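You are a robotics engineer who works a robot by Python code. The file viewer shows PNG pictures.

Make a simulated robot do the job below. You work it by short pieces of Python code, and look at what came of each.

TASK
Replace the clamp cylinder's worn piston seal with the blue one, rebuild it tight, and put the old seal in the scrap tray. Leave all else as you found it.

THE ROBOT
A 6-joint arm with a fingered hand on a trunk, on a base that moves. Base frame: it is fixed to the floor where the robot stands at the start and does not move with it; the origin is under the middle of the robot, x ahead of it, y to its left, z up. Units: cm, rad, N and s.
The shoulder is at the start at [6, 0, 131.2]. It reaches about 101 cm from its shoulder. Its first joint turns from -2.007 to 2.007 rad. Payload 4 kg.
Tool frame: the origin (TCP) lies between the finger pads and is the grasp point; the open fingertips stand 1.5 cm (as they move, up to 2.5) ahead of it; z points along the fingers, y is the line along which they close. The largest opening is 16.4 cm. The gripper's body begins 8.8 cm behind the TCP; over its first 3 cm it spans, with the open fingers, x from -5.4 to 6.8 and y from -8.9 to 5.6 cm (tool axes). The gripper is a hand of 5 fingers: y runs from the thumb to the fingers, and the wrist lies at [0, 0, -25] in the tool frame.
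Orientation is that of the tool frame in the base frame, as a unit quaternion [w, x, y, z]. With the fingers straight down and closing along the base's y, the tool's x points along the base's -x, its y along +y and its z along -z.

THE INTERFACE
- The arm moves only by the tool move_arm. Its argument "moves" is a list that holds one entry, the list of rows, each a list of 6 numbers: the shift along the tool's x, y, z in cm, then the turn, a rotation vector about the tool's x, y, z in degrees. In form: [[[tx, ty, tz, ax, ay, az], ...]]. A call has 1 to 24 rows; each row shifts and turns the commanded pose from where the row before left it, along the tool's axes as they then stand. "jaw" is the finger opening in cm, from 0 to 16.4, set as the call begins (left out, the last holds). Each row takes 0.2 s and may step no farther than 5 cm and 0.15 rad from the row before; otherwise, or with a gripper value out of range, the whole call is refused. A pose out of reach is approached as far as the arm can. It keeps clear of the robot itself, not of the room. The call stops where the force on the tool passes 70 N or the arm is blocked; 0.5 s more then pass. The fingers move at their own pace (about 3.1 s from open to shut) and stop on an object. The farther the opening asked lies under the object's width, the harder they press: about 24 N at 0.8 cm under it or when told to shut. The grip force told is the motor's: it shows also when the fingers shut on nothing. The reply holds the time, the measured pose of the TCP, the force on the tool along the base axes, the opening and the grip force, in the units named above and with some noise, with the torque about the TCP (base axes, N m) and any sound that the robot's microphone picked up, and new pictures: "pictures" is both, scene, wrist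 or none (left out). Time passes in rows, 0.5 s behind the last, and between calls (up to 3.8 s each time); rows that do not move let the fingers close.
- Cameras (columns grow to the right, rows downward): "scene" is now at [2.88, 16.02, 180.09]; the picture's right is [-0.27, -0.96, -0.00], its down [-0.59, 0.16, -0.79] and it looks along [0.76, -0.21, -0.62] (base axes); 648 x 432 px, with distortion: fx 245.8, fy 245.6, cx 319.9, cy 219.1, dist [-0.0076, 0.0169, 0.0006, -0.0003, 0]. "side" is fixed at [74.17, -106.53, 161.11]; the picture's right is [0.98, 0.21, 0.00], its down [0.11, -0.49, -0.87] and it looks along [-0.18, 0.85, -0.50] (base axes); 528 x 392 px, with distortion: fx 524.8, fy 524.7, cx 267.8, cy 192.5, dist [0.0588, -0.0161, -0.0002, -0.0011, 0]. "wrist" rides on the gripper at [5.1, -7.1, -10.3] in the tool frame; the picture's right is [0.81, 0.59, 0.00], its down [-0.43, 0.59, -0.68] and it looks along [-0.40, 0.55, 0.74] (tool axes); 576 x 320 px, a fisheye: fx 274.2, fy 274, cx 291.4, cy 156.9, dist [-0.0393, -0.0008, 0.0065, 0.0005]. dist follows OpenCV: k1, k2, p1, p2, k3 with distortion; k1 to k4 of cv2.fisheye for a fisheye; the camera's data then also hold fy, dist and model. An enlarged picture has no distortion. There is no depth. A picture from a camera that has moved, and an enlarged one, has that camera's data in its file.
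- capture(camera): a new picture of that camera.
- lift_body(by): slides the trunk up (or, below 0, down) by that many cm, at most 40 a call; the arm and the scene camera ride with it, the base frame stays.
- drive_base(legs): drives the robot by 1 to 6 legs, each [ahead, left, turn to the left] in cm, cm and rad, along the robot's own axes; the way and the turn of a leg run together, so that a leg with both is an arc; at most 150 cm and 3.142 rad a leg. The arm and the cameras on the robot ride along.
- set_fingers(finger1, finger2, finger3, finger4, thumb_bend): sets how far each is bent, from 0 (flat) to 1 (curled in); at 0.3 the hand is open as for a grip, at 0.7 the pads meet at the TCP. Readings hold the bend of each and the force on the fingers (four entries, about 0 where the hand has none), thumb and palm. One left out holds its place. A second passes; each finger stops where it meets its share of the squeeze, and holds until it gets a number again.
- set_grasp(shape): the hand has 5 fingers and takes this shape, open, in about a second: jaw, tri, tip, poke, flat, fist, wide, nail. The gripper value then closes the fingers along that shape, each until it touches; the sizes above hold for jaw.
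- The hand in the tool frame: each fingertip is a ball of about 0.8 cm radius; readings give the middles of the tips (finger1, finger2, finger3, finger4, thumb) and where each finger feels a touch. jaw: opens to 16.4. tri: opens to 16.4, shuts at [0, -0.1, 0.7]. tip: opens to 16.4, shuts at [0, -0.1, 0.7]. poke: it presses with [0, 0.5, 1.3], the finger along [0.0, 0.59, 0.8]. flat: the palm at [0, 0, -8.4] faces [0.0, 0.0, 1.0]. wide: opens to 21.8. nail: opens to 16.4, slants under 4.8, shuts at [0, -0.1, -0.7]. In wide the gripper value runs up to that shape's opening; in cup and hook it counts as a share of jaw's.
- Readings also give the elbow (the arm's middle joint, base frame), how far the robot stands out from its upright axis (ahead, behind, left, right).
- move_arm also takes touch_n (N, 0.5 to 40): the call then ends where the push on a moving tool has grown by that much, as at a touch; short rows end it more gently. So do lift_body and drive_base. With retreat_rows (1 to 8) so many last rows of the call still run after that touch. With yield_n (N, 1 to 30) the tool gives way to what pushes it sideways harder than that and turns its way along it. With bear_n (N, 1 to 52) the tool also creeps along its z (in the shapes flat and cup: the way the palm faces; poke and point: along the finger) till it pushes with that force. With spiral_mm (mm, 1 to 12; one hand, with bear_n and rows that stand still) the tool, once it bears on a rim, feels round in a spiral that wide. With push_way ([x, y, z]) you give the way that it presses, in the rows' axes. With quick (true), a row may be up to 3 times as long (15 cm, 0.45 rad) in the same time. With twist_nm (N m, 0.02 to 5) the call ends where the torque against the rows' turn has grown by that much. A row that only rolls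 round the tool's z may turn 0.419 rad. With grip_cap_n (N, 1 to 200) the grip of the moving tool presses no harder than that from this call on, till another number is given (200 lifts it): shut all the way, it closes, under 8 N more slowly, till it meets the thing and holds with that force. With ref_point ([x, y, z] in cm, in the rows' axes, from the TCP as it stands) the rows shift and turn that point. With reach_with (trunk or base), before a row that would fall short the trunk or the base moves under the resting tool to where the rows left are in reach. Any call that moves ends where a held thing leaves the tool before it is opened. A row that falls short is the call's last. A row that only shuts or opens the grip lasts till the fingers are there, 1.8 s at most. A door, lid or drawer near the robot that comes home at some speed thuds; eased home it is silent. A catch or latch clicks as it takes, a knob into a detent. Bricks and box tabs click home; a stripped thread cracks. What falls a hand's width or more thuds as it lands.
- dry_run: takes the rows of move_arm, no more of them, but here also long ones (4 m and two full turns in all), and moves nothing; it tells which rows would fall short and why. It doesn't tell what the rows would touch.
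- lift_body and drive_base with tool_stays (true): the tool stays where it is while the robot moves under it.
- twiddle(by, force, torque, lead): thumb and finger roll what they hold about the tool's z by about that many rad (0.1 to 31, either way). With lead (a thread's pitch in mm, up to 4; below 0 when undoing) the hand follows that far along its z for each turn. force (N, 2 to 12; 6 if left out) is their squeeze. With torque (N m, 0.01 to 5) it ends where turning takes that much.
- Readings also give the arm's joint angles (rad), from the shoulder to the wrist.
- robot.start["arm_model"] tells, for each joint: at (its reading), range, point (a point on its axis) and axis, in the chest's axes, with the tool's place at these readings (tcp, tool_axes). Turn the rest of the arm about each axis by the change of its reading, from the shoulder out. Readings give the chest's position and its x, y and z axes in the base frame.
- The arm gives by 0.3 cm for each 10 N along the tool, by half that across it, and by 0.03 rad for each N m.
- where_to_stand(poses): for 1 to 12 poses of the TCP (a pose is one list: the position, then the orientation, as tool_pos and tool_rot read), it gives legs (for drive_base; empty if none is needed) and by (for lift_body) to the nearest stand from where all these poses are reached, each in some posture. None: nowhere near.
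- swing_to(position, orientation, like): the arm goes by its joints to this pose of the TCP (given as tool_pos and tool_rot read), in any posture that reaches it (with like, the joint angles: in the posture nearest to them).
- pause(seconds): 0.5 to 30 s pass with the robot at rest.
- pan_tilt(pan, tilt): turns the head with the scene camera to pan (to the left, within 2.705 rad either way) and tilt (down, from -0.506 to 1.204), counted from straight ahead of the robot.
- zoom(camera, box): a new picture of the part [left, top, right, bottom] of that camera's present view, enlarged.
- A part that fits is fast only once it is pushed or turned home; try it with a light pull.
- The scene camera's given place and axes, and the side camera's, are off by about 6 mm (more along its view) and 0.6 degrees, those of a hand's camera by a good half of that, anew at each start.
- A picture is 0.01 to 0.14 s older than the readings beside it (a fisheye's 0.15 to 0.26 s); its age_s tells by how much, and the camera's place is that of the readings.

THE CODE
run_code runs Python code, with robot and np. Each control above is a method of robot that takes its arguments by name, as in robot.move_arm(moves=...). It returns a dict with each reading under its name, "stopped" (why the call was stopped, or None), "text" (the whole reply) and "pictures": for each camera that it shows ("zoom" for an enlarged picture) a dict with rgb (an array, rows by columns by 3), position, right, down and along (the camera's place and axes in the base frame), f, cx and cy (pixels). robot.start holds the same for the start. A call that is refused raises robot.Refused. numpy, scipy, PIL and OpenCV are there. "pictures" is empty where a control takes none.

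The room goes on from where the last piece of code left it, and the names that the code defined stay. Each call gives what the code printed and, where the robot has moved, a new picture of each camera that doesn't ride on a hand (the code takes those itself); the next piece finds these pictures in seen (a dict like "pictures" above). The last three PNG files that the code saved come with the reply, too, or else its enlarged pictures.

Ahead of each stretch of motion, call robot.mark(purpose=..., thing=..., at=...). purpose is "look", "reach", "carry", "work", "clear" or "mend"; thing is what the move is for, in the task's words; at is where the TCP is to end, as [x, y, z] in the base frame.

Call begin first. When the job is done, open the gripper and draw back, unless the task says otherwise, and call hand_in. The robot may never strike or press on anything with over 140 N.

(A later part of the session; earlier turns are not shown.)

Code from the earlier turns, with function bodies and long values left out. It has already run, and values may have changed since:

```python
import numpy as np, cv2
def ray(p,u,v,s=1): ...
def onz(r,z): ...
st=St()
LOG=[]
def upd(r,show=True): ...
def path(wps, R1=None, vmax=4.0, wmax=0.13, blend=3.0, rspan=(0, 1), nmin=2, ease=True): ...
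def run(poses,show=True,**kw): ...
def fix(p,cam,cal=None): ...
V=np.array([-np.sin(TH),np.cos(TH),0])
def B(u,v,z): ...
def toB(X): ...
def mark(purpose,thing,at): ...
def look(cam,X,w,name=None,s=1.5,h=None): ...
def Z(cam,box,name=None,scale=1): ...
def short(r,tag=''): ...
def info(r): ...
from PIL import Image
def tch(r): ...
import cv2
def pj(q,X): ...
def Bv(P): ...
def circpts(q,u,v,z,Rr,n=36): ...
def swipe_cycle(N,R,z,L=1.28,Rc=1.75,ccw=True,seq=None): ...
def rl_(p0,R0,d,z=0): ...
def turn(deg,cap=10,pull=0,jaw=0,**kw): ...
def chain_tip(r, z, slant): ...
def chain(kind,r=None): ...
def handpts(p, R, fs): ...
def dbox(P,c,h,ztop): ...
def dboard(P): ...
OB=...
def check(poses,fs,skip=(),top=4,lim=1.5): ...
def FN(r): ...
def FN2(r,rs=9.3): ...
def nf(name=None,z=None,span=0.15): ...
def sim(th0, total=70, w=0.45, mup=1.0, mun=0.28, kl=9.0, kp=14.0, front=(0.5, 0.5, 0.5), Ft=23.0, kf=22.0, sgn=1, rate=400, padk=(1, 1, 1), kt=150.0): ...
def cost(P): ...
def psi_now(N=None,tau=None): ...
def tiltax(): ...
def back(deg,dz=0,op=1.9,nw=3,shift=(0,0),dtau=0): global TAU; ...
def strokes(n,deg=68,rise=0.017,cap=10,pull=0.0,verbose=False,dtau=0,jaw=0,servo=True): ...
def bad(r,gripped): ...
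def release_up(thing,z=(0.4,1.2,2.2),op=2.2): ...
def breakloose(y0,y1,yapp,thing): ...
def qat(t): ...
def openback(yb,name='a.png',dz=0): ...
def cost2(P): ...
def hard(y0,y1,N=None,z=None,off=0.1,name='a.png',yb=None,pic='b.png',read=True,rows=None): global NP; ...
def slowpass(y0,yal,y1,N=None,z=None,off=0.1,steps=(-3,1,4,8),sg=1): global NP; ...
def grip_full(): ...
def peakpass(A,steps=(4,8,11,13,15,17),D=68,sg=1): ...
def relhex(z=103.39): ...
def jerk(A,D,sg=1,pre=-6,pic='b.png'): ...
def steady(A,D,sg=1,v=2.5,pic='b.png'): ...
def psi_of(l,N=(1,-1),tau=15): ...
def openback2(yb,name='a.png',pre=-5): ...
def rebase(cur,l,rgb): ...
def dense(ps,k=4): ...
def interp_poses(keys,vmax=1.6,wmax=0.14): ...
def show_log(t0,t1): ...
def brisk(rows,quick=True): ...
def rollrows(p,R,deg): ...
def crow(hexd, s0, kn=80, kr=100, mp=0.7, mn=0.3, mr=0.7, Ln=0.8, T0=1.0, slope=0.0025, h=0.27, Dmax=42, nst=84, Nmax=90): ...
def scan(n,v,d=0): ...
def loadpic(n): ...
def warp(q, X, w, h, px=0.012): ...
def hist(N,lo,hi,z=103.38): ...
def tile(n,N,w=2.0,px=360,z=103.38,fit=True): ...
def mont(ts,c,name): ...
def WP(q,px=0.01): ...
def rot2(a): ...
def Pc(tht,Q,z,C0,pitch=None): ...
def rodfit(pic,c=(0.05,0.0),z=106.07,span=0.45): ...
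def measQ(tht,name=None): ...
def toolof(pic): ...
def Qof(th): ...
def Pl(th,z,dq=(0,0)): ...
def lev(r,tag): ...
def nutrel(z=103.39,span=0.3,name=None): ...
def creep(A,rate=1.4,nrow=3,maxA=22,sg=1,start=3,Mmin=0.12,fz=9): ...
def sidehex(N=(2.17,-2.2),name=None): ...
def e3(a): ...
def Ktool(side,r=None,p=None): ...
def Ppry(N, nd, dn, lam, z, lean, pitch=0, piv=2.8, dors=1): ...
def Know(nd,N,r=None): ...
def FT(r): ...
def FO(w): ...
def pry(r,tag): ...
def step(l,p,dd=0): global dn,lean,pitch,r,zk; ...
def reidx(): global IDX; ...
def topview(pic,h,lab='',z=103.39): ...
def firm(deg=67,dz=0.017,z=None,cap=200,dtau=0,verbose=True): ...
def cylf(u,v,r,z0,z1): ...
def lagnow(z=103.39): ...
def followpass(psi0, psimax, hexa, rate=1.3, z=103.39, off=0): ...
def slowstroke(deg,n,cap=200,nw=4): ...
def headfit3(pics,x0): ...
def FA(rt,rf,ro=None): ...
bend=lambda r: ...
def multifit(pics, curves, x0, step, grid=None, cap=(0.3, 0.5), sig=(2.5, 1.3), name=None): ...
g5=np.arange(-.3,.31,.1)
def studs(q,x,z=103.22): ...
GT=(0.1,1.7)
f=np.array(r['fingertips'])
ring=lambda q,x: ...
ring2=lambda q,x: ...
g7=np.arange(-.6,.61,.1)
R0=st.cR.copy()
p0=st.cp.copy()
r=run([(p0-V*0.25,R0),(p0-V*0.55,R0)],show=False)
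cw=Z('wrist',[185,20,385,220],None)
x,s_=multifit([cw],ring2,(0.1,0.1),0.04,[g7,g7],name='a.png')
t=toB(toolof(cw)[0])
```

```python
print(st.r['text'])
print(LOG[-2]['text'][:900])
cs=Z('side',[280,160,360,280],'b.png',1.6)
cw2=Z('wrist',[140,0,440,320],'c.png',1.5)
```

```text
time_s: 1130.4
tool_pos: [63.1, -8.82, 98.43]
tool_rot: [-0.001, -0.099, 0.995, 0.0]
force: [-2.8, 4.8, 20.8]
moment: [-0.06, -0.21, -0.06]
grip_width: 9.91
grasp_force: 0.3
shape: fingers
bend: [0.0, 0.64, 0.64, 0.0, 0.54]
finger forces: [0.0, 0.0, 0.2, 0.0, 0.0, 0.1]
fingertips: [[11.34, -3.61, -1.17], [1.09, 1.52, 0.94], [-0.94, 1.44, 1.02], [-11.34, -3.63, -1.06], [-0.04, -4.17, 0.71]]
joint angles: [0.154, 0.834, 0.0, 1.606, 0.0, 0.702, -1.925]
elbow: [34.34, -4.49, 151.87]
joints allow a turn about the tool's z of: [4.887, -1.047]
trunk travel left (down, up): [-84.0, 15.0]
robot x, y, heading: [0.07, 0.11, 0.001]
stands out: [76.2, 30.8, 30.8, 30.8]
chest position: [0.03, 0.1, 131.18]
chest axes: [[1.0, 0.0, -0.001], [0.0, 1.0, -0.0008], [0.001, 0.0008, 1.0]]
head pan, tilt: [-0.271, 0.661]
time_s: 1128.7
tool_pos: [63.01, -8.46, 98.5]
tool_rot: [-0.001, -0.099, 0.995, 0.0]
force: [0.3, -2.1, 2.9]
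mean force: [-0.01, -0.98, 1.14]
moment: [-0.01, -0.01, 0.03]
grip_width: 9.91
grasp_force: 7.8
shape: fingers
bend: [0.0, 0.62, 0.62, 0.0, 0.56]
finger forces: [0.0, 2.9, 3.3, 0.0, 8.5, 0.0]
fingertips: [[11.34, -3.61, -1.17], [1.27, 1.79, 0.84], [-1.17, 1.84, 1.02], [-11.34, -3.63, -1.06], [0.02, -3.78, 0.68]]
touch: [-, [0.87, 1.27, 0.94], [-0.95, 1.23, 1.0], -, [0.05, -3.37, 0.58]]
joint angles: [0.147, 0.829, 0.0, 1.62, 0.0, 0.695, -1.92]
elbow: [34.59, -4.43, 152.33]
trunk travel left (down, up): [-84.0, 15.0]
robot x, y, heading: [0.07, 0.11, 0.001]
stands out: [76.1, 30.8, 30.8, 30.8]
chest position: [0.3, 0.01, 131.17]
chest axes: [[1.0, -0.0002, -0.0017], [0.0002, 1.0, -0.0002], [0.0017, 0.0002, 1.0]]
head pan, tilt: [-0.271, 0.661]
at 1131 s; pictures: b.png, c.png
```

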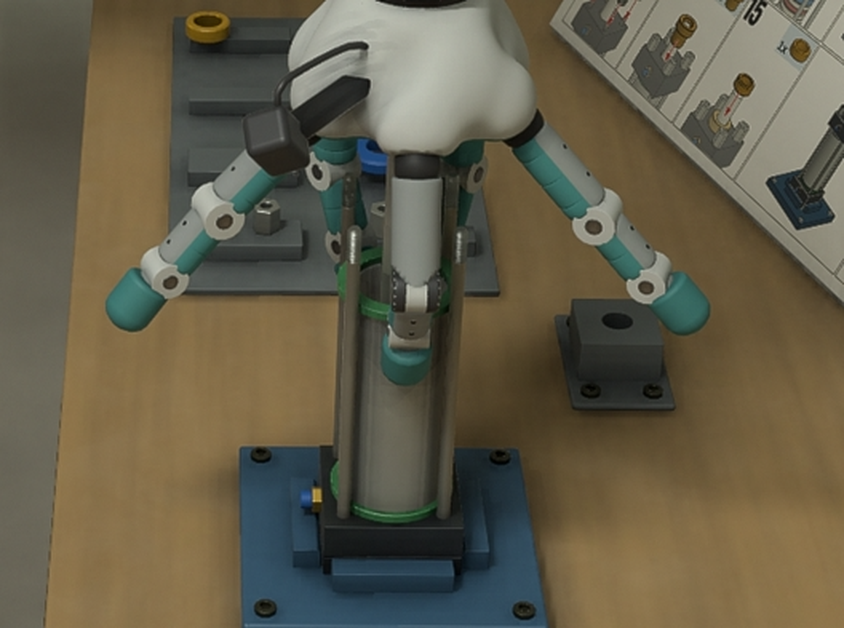

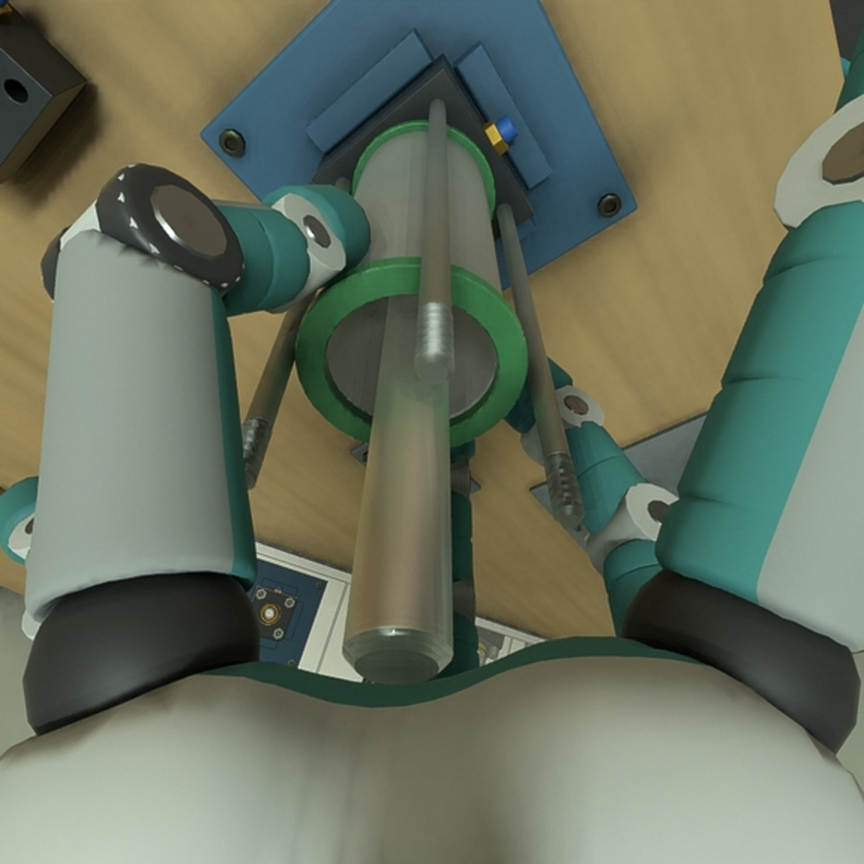

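```python
r=upd(robot.pause(seconds=0.6),False); short(r); tch(r); print(r['text'][:700])
cw=Z('wrist',[185,20,385,220],'a.png',1.5)
```

```text
t=1131.5 B=[ 0.05  0.97 98.47] F=[0.9, 0.6, -0.5] Mz=0.02 w=9.87 g=4.0 ff=[2.0, 2.4, 3.6] 
      |2: F2.0 r1.80 l0.04 z0.90 (in0.62 lat-0.12 dn0.06) |3: F2.4 r1.81 l0.06 z1.00 (in0.52 lat0.09 dn0.05) |5: F3.6 r3.78 l-0.03 z0.60 (in0.27 lat0.08 dn-0.03)
time_s: 1131.5
tool_pos: [63.07, -8.92, 98.47]
tool_rot: [0.0, -0.1, 0.995, 0.003]
force: [0.9, 0.6, -0.5]
mean force: [-1.33, 2.13, 6.94]
moment: [0.03, 0.08, 0.02]
grip_width: 9.87
grasp_force: 4.0
shape: fingers
bend: [0.0, 0.64, 0.64, 0.0, 0.54]
finger forces: [0.0, 2.0, 2.4, 0.1, 3.6, 0.1]
fingertips: [[11.34, -3.61, -1.17], [1.03, 1.48, 0.9], [-1.11, 1.43, 1.0], [-11.34, -3.63, -1.06], [-0.03, -3.78, 0.6]]
touch: [-, [0.76, 0.91, 0.96], [-0.88, 0.96, 1.05], -, [0.05, -3.51, 0.57]]
joint angles: [0.157, 0.834, 0.0, 1.609, 0.009, 0.698, -1.936]
elbow: [34.32, -4.15, 152.07]
trunk travel left (down, up): [-84.0, 15.0]
robot x, y, heading: [0.07, 0.11, 0.001]
stands out: [76.2, 30.8, 30.8,
at 1132 s; pictures: scene, side, a.png
```

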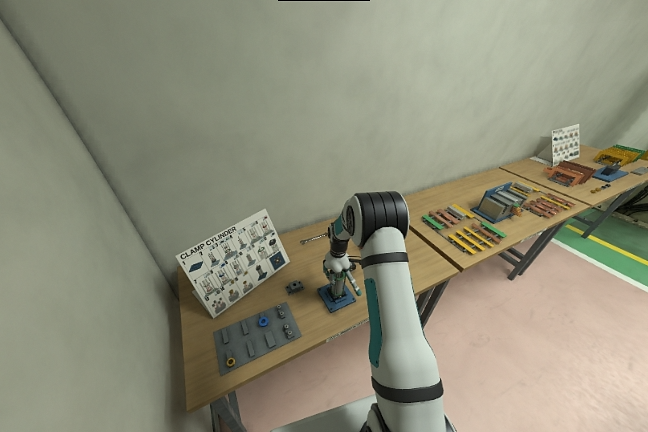

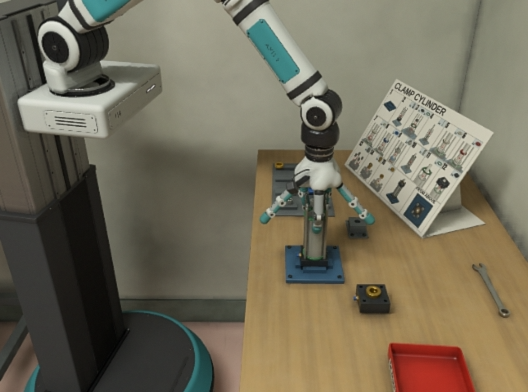

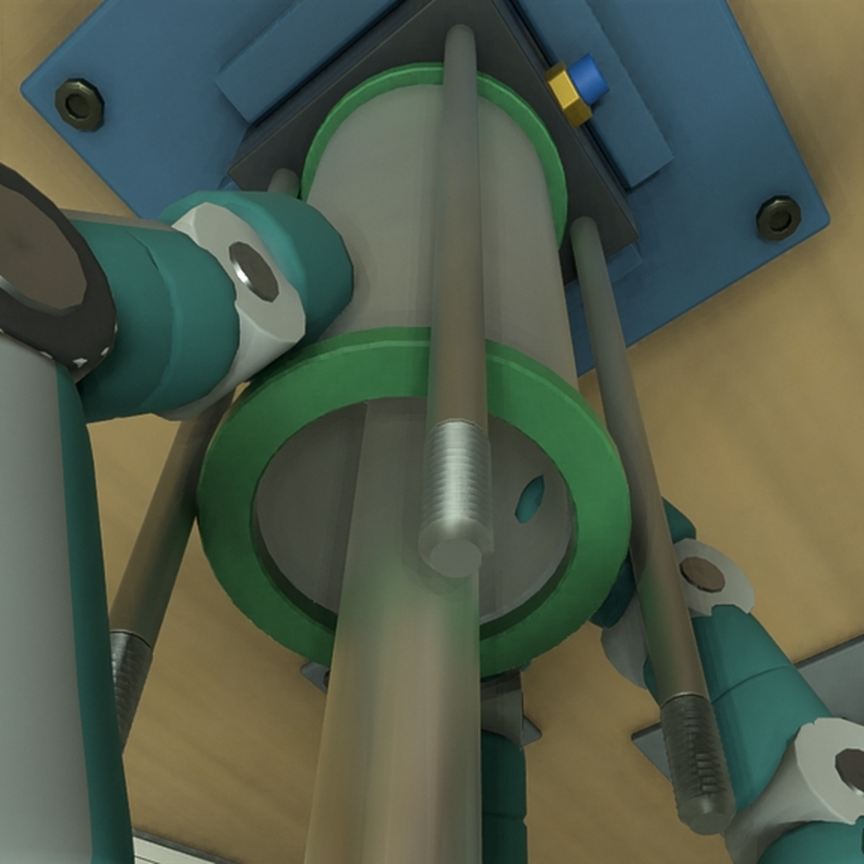

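```python
TP=(-1.0,-16.0)
mark('carry','cylinder tube with its O-ring',B(TP[0],TP[1]+1.05,94.3))
R0=st.cR.copy(); p0=st.cp.copy()+0.08*V
r=run([(p0+[0,0,z],R0) for z in (0.2,0.5,0.9,1.3,1.7,2.1)],touch_n=8,show=False); short(r); tch(r); print(r['moment'])
cs=Z('side',[280,170,360,285],'b.png',1.6); cw=Z('wrist',[185,0,385,200],'a.png',1.5); cs2=Z('side',[292,236,340,276],'c.png',1.3)
```

```text
t=1134.1 B=[  0.19   1.18 100.28] F=[0.3, 0.2, -1.5] Mz=-0.02 w=9.86 g=4.3 ff=[2.1, 2.4, 4.1] 
      |2: F2.1 r1.52 l0.02 z0.83 (in0.34 lat-0.19 dn0.06) |3: F2.4 r1.42 l-0.05 z0.89 (in0.21 lat-0.01 dn0.02) |5: F4.1 r3.77 l-0.07 z0.50 (in0.26 lat0.07 dn-0.04)
[0.01, 0.01, -0.02]
at 1134 s; pictures: scene, side, b.png, a.png, c.png
```

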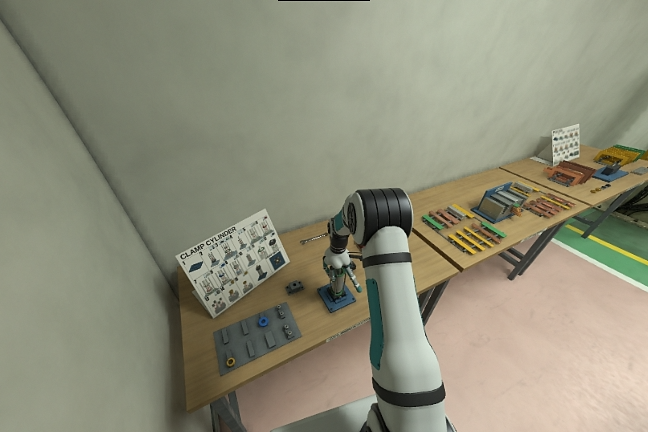

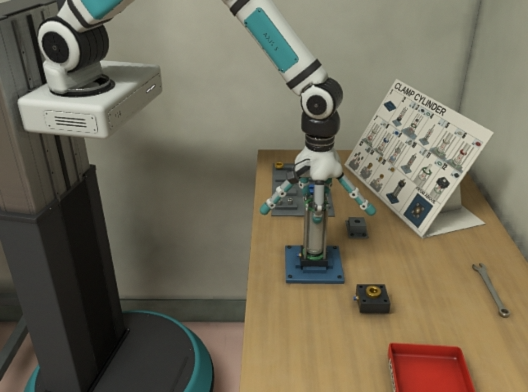

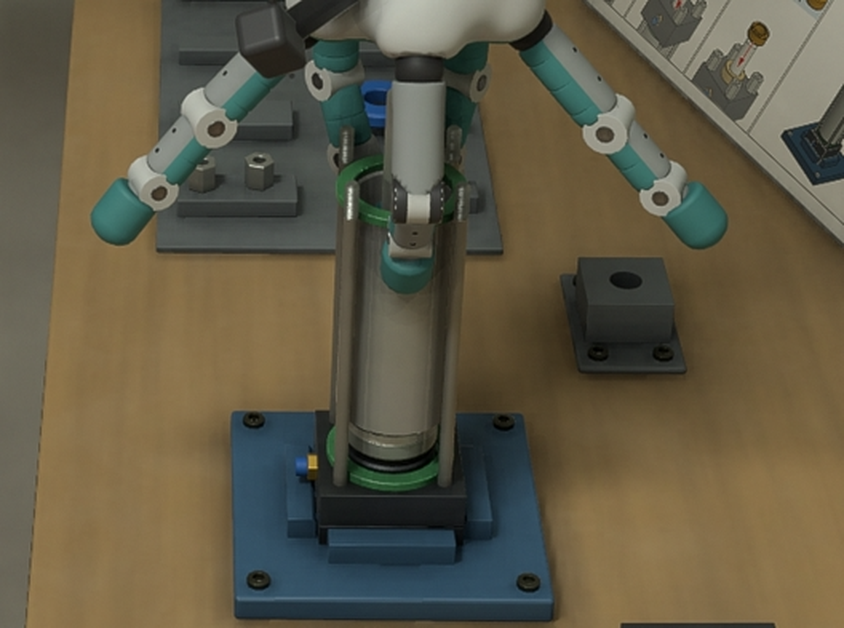

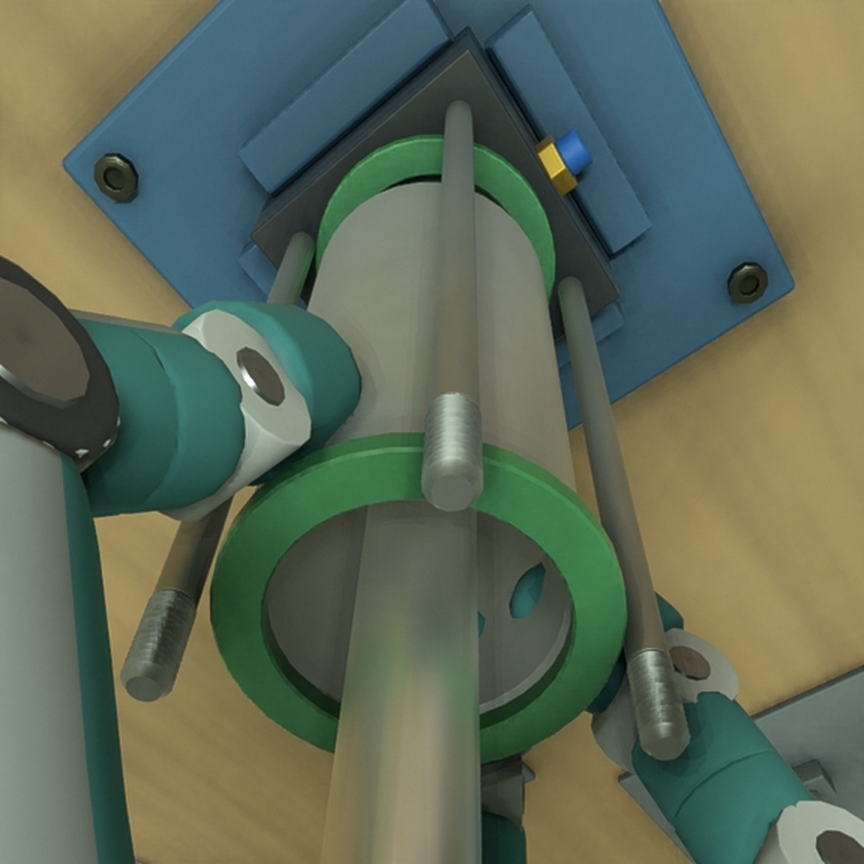

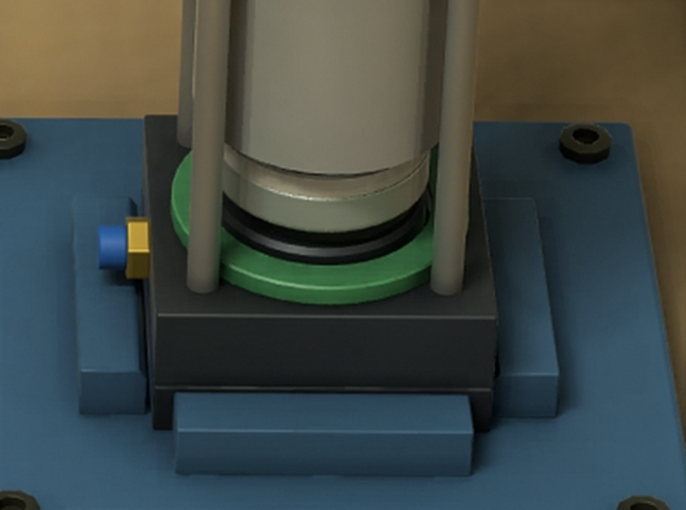

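```python
R0=st.cR.copy(); p0=st.cp.copy()
r=run([(p0+[0,0,z],R0) for z in (0.5,1.0,1.5,2.0,2.5,3.0,3.5,4.0,4.5,5.0,5.5,6.0)],touch_n=3.0,show=False); short(r); tch(r); print(r['moment'])
cs=Z('side',[280,160,360,285],'b.png',1.6); cw=Z('wrist',[185,0,385,200],'a.png',1.2); cs2=Z('side',[290,222,342,272],'c.png',1.8)
```

```text
t=1136.8 B=[  0.12   1.1  106.35] F=[0.2, -0.5, -1.6] Mz=-0.03 w=9.86 g=4.0 ff=[2.1, 2.6, 4.3] 
      |2: F2.1 r1.52 l0.02 z0.83 (in0.32 lat-0.15 dn0.12) |3: F2.6 r1.42 l-0.05 z0.89 (in0.23 lat0.04 dn-0.03) |5: F4.3 r3.77 l-0.07 z0.50 (in0.30 lat0.06 dn0.02)
[0.03, -0.02, -0.03]
at 1137 s; pictures: scene, side, b.png, a.png, c.png
```

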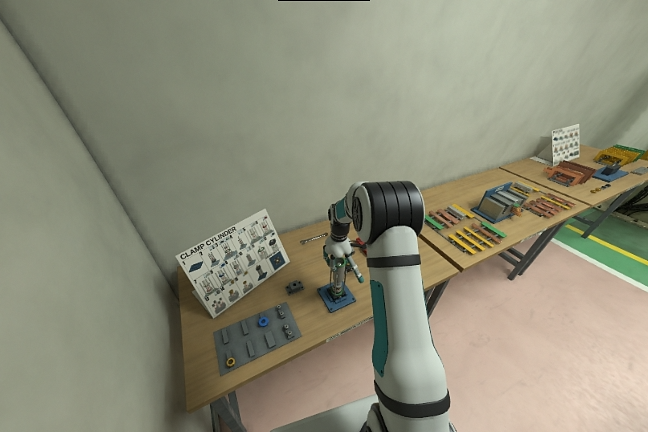

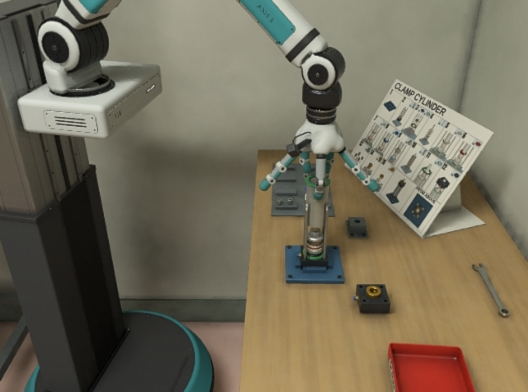

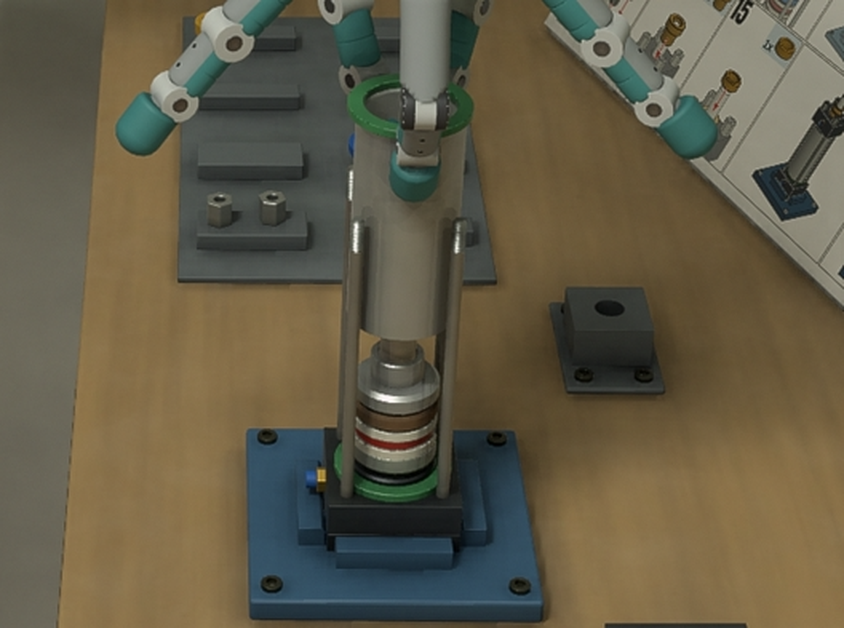

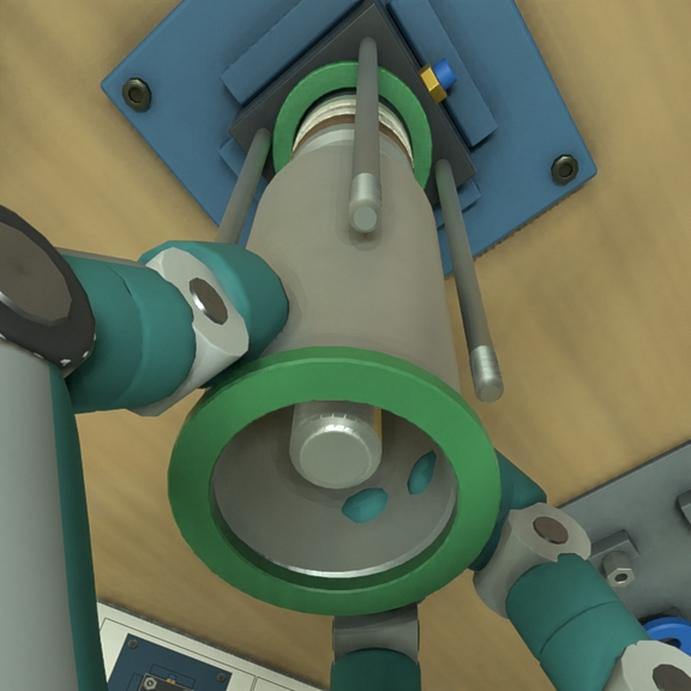

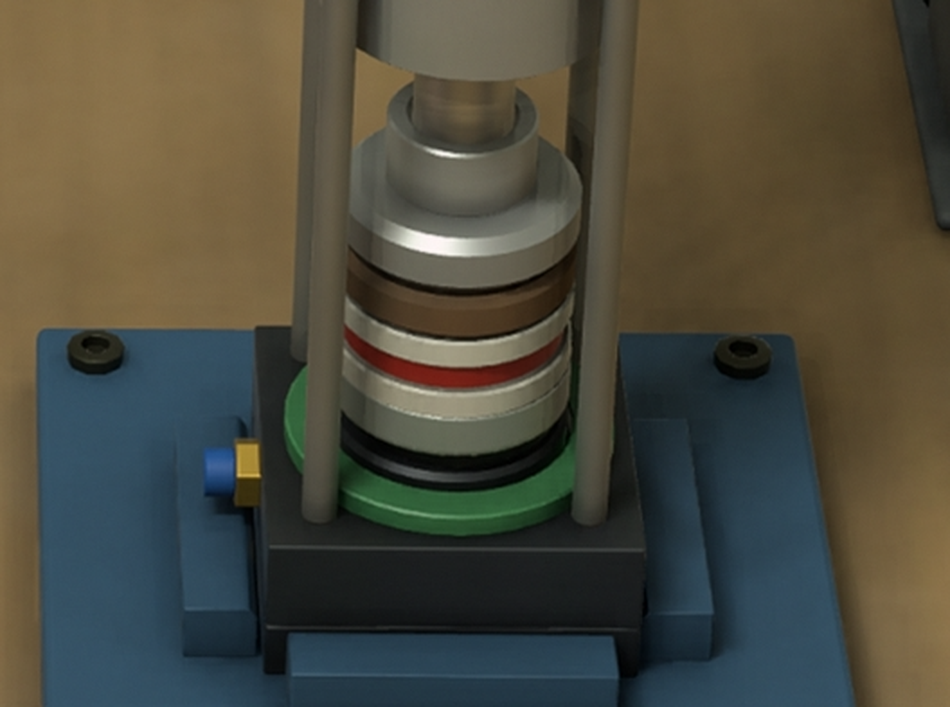

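```python
REF_STACK=Z('side',[296,226,336,266],None)
R0=st.cR.copy(); p0=st.cp.copy(); OB.pop('tube'); OB.pop('oring')
r=run([(p0+[0,0,z],R0) for z in (0.6,1.6,3,4.5,6,7.5,9,10.2,11,11.4)],show=False); short(r); tch(r)
cs=Z('side',[275,130,365,250],'b.png',1.5)
```

```text
t=1139.2 B=[  0.06   0.98 117.84] F=[-0.4, 0.5, -1.0] Mz=0.01 w=9.86 g=4.3 ff=[2.1, 2.4, 4.1] 
      |2: F2.1 r1.52 l0.02 z0.83 (in0.31 lat-0.17 dn-0.04) |3: F2.4 r1.42 l-0.05 z0.89 (in0.17 lat0.01 dn-0.01) |5: F4.1 r3.77 l-0.07 z0.50 (in0.31 lat0.07 dn-0.02)
at 1139 s; pictures: scene, side, b.png
```

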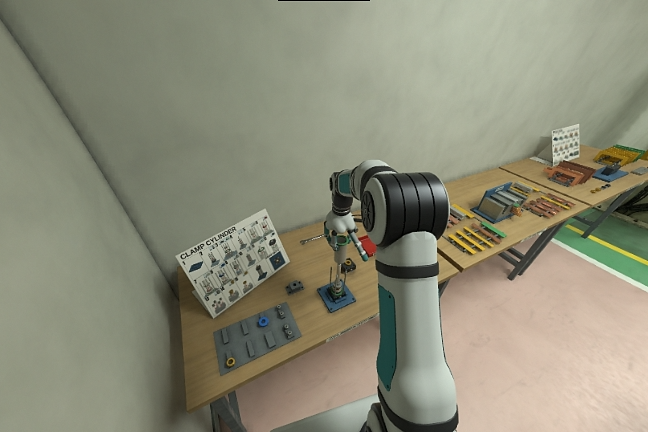

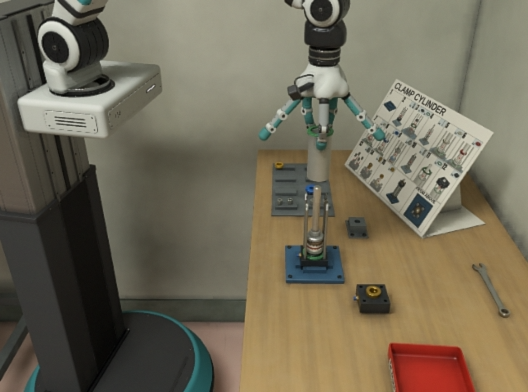

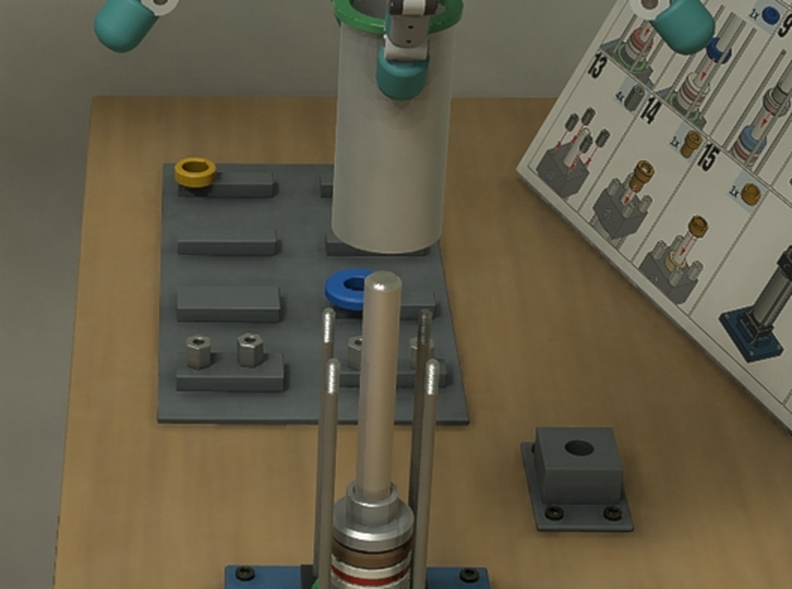

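```python
ps_=path([B(-0.3,-9,118.3),B(TP[0],TP[1]+1.05,110),B(TP[0],TP[1]+1.05,95.6)],vmax=2.6,blend=[4,5]); print(len(ps_))
print([round(min(np.hypot(*(toB(p)[:2]-[0,1.05]-np.array(c_))) for c_ in [(2.16,-2.16),(-2.16,-2.16)])-2.55,1) if toB(p)[2]-9.4<103.5 else '-' for p,_ in ps_])
r=run(ps_,show=False); short(r); tch(r)
R0=st.cR.copy(); r=run([(B(TP[0],TP[1]+1.05,z),R0) for z in (95.2,94.9,94.65,94.45,94.25,94.05,93.85)],touch_n=1.8,show=False); short(r); tch(r); print(r['moment'])
a=look('side',B(TP[0],TP[1],91),110,'a.png',1.5)
```

```text
16
['-', '-', '-', '-', '-', '-', '-', np.float64(9.6), np.float64(10.5), np.float64(11.1), np.float64(11.3), np.float64(11.3), np.float64(11.3), np.float64(11.3), np.float64(11.3), np.float64(11.3)]
 t=1143.6 B=[ -0.89 -14.96  95.56] F=[-0.3, -0.8, -0.3] Mz=-0.01 w=9.86 g=5.1 ff=[2.2, 2.5, 4.3] 
      |2: F2.2 r1.52 l0.02 z0.83 (in0.36 lat-0.10 dn-0.01) |3: F2.5 r1.42 l-0.05 z0.89 (in0.19 lat-0.00 dn0.03) |5: F4.3 r3.77 l-0.07 z0.50 (in0.25 lat0.15 dn-0.02)
 t=1145.9 B=[ -1.01 -14.96  94.01] F=[0.0, -0.5, 0.1] Mz=-0.02 w=9.86 g=4.4 ff=[2.1, 2.6, 4.5] stopped in row 7: the force on the tool changed by as much as was asked; the commanded pose now lies on the row's line, as far along as the tool got
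      |2: F2.1 r1.52 l0.02 z0.83 (in0.33 lat-0.10 dn0.09) |3: F2.6 r1.42 l-0.05 z0.89 (in0.23 lat0.07 dn0.06) |5: F4.5 r3.77 l-0.07 z0.50 (in0.16 lat0.02 dn0.00)
[0.0, 0.0, -0.02]
at 1146 s; pictures: scene, side, a.png
```

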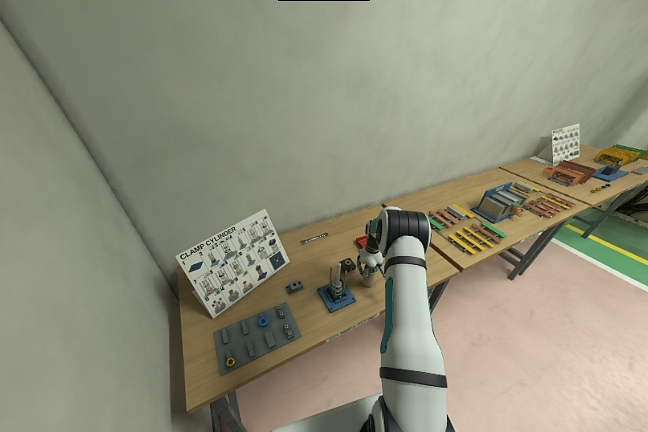

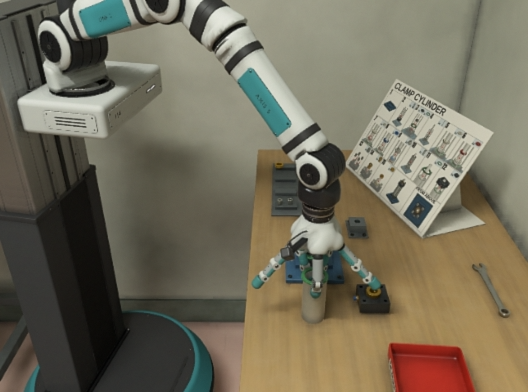

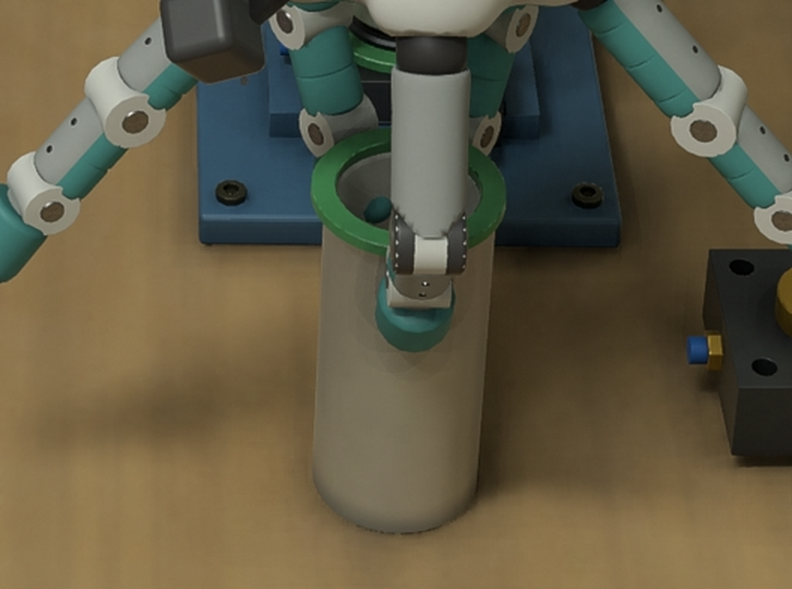

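```python
mark('clear','cylinder tube',st.cp+[0,0,5])
r=upd(robot.set_fingers(finger2=bend(5.0),finger3=0.0,thumb_bend=bend(5.1)),False); short(r); print(r['fingertips'])
R0=st.cR.copy(); p0=st.cp.copy()
r=run([(p0+[0,0,z],R0) for z in (0.5,1.6,3.2,5.0)],show=False); short(r); print(r['fingertips'])
cw=Z('wrist',[185,0,385,200],None); cs=look('side',B(TP[0],TP[1],92),90,None)
x,s_=multifit([cw,cs],ring,(TP[0],TP[1],95.35),0.04,[g5,g5,g5],name='a.png'); print('ring',x,s_); TUBEP=x.copy()
c2=Z('side',[296,226,336,266],'b.png',1.8)
```

```text
t=1147.1 B=[ -1.   -15.01  93.89] F=[-0.4, 0.1, -0.1] Mz=-0.02 w=9.98 g=0.0 ff=[0.1, 0.0, 0.0] 
[[11.34, -3.61, -1.17], [1.37, 2.11, 0.76], [-2.3, 3.15, 1.54], [-11.34, -3.63, -1.06], [0.01, -5.15, 0.55]]
 t=1148.4 B=[ -1.05 -15.05  98.99] F=[0.8, -0.3, -1.2] Mz=-0.02 w=9.98 g=0.1 ff=[0.0, 0.0, 0.1] 
[[11.34, -3.61, -1.17], [2.37, 3.26, 0.68], [-4.49, 6.13, 1.32], [-11.34, -3.63, -1.06], [0.01, -5.15, 0.55]]
ring [ -1.052 -16.371  95.242] 0.35
at 1148 s; pictures: scene, side, a.png, b.png
```

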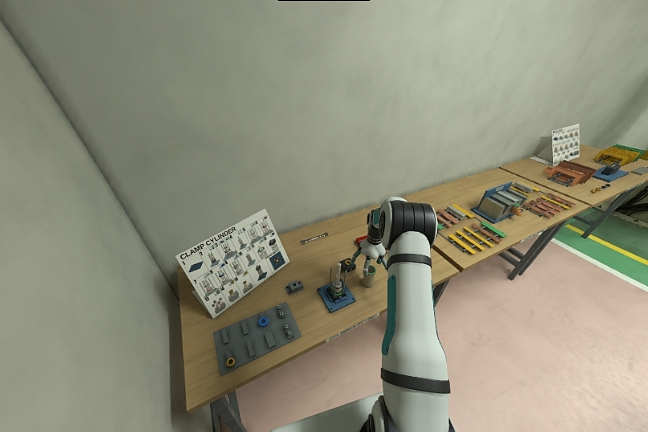

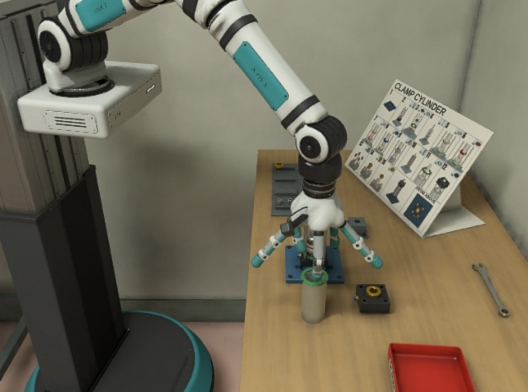

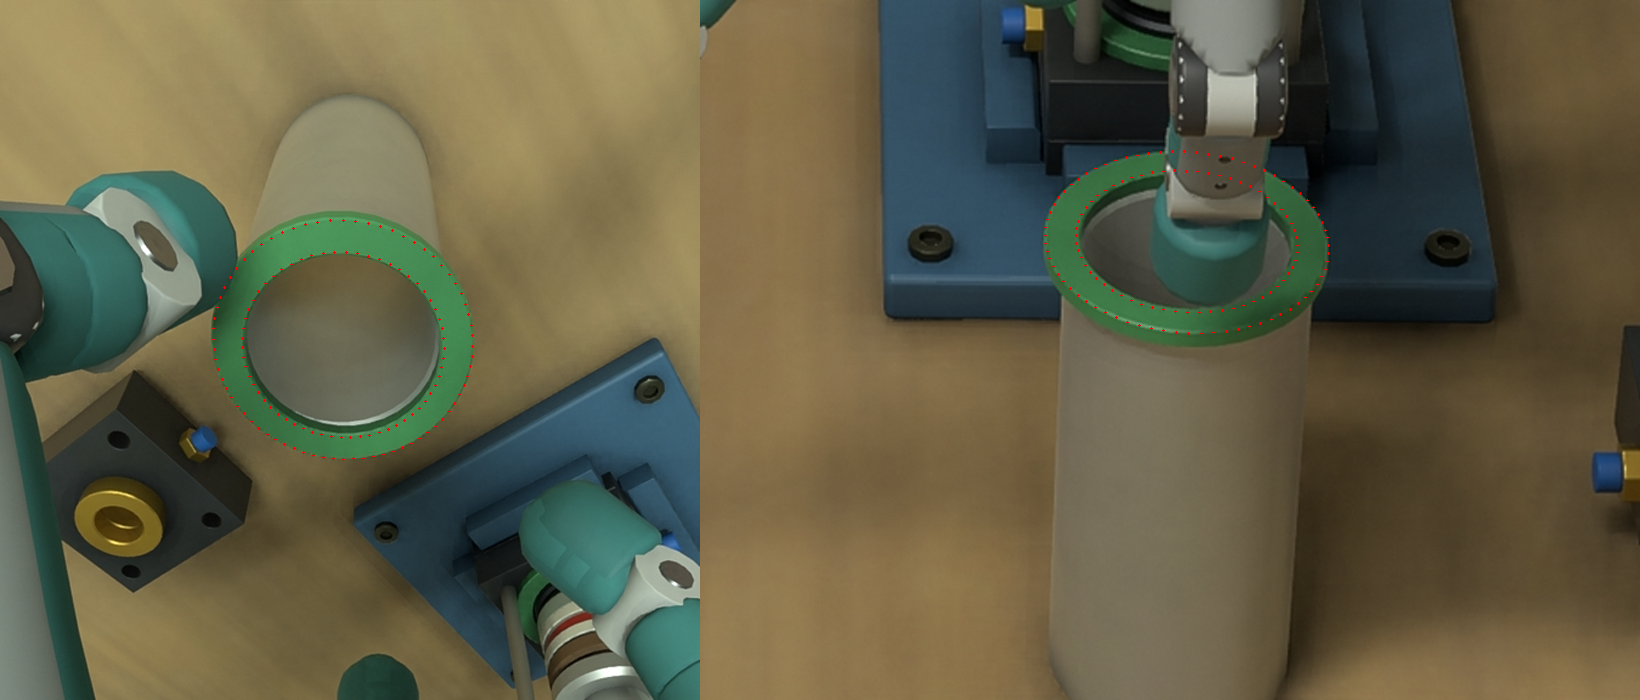

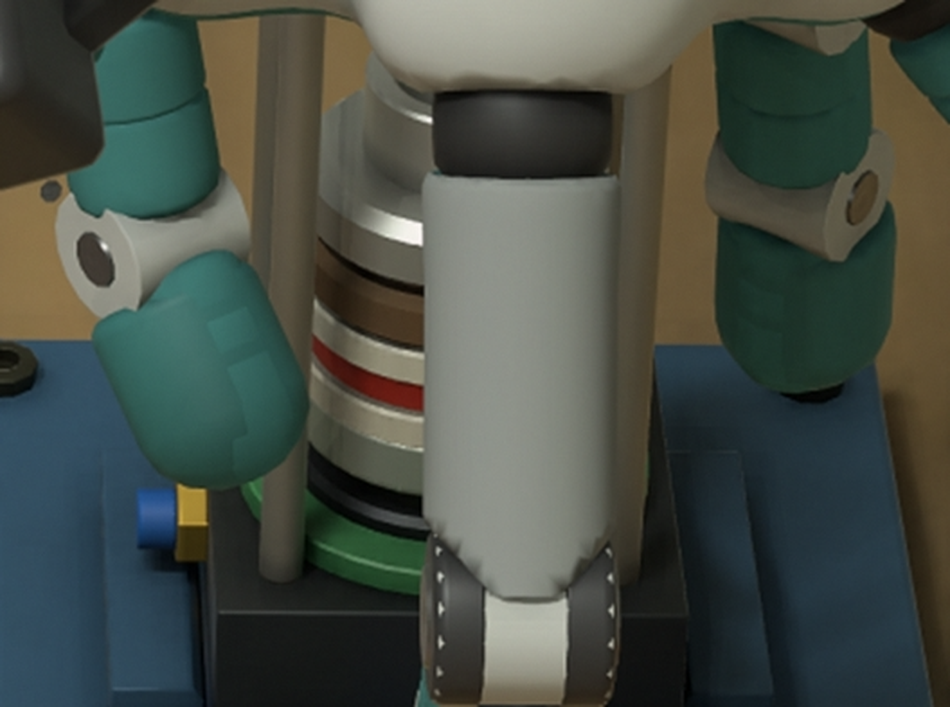

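```python
OB['tubeP']=cylf(TUBEP[0],TUBEP[1],2.65,84.9,95.3)
def stackplot(pic,ax=(0.08,0.08),R=1.88,name='a.png',zr=(88.3,95.5)):
    q=fix(pic,pic['cam']); cam=toB(q['position']); a0=np.arctan2(cam[1]-ax[1],cam[0]-ax[0])
    A=a0+np.radians(np.arange(-60,60,0.25)); Zs=np.arange(zr[1],zr[0],-0.008)
    G=np.stack(np.broadcast_arrays(ax[0]+R*np.cos(A)[None,:],ax[1]+R*np.sin(A)[None,:],Zs[:,None]),-1)
    uv=pj(q,Bv(G.reshape(-1,3))).reshape(len(Zs),len(A),2).astype(np.float32); im=np.ascontiguousarray(cv2.remap(pic['rgb'],uv[...,0],uv[...,1],cv2.INTER_CUBIC))
    for z in np.arange(np.ceil(zr[0]*5)/5,zr[1],0.2):
        y=int(round((zr[1]-z)/0.008)); cv2.line(im,(0,y),(12,y),(255,255,0),1); cv2.line(im,(236,y),(244,y),(0,0,255),1); cv2.putText(im,f'{z:.1f}',(14,y+4),0,0.4,(255,255,0),1)
    if name: Image.fromarray(im).save(name)
    return im
im=stackplot(REF_STACK,name=None)
q=fix(REF_STACK,'side'); k=900/REF_STACK['rgb'].shape[0]; o=cv2.resize(REF_STACK['rgb'],None,fx=k,fy=k,interpolation=cv2.INTER_CUBIC)
for (R_,z_) in ((2.65,88.93),(1.88,92.3),(1.2,94.75),(1.6,93.5)):
    for p_ in circpts(q,0.08,0.08,z_,R_,60)[0]: cv2.circle(o,tuple(np.round((p_+0.5)*k-0.5).astype(int).tolist()),1,(255,0,0),-1)
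Image.fromarray(np.hstack([im[:900],o])).save('a.png')
e=Z('side',[225,160,305,330],'b.png',1.5); qe=fix(e,'side')
g=e['rgb'].astype(float); 
for row in (60,150,250,350):
    d=np.abs(np.diff(g[row,:,0]-g[row,:,2])); d=np.convolve(d,np.ones(3),'same'); cidx=int(np.argmax(d[:260])); print(row,cidx,toB(onz(ray(qe,cidx+0.5,row),84.9)).round(2))
```

```text
60 240 [-15.01  37.21  84.9 ]
150 233 [-14.99  16.72  84.9 ]
250 225 [-15.    -1.17  84.9 ]
350 217 [-15.   -15.44  84.9 ]
at 1148 s; pictures: a.png, b.png
```

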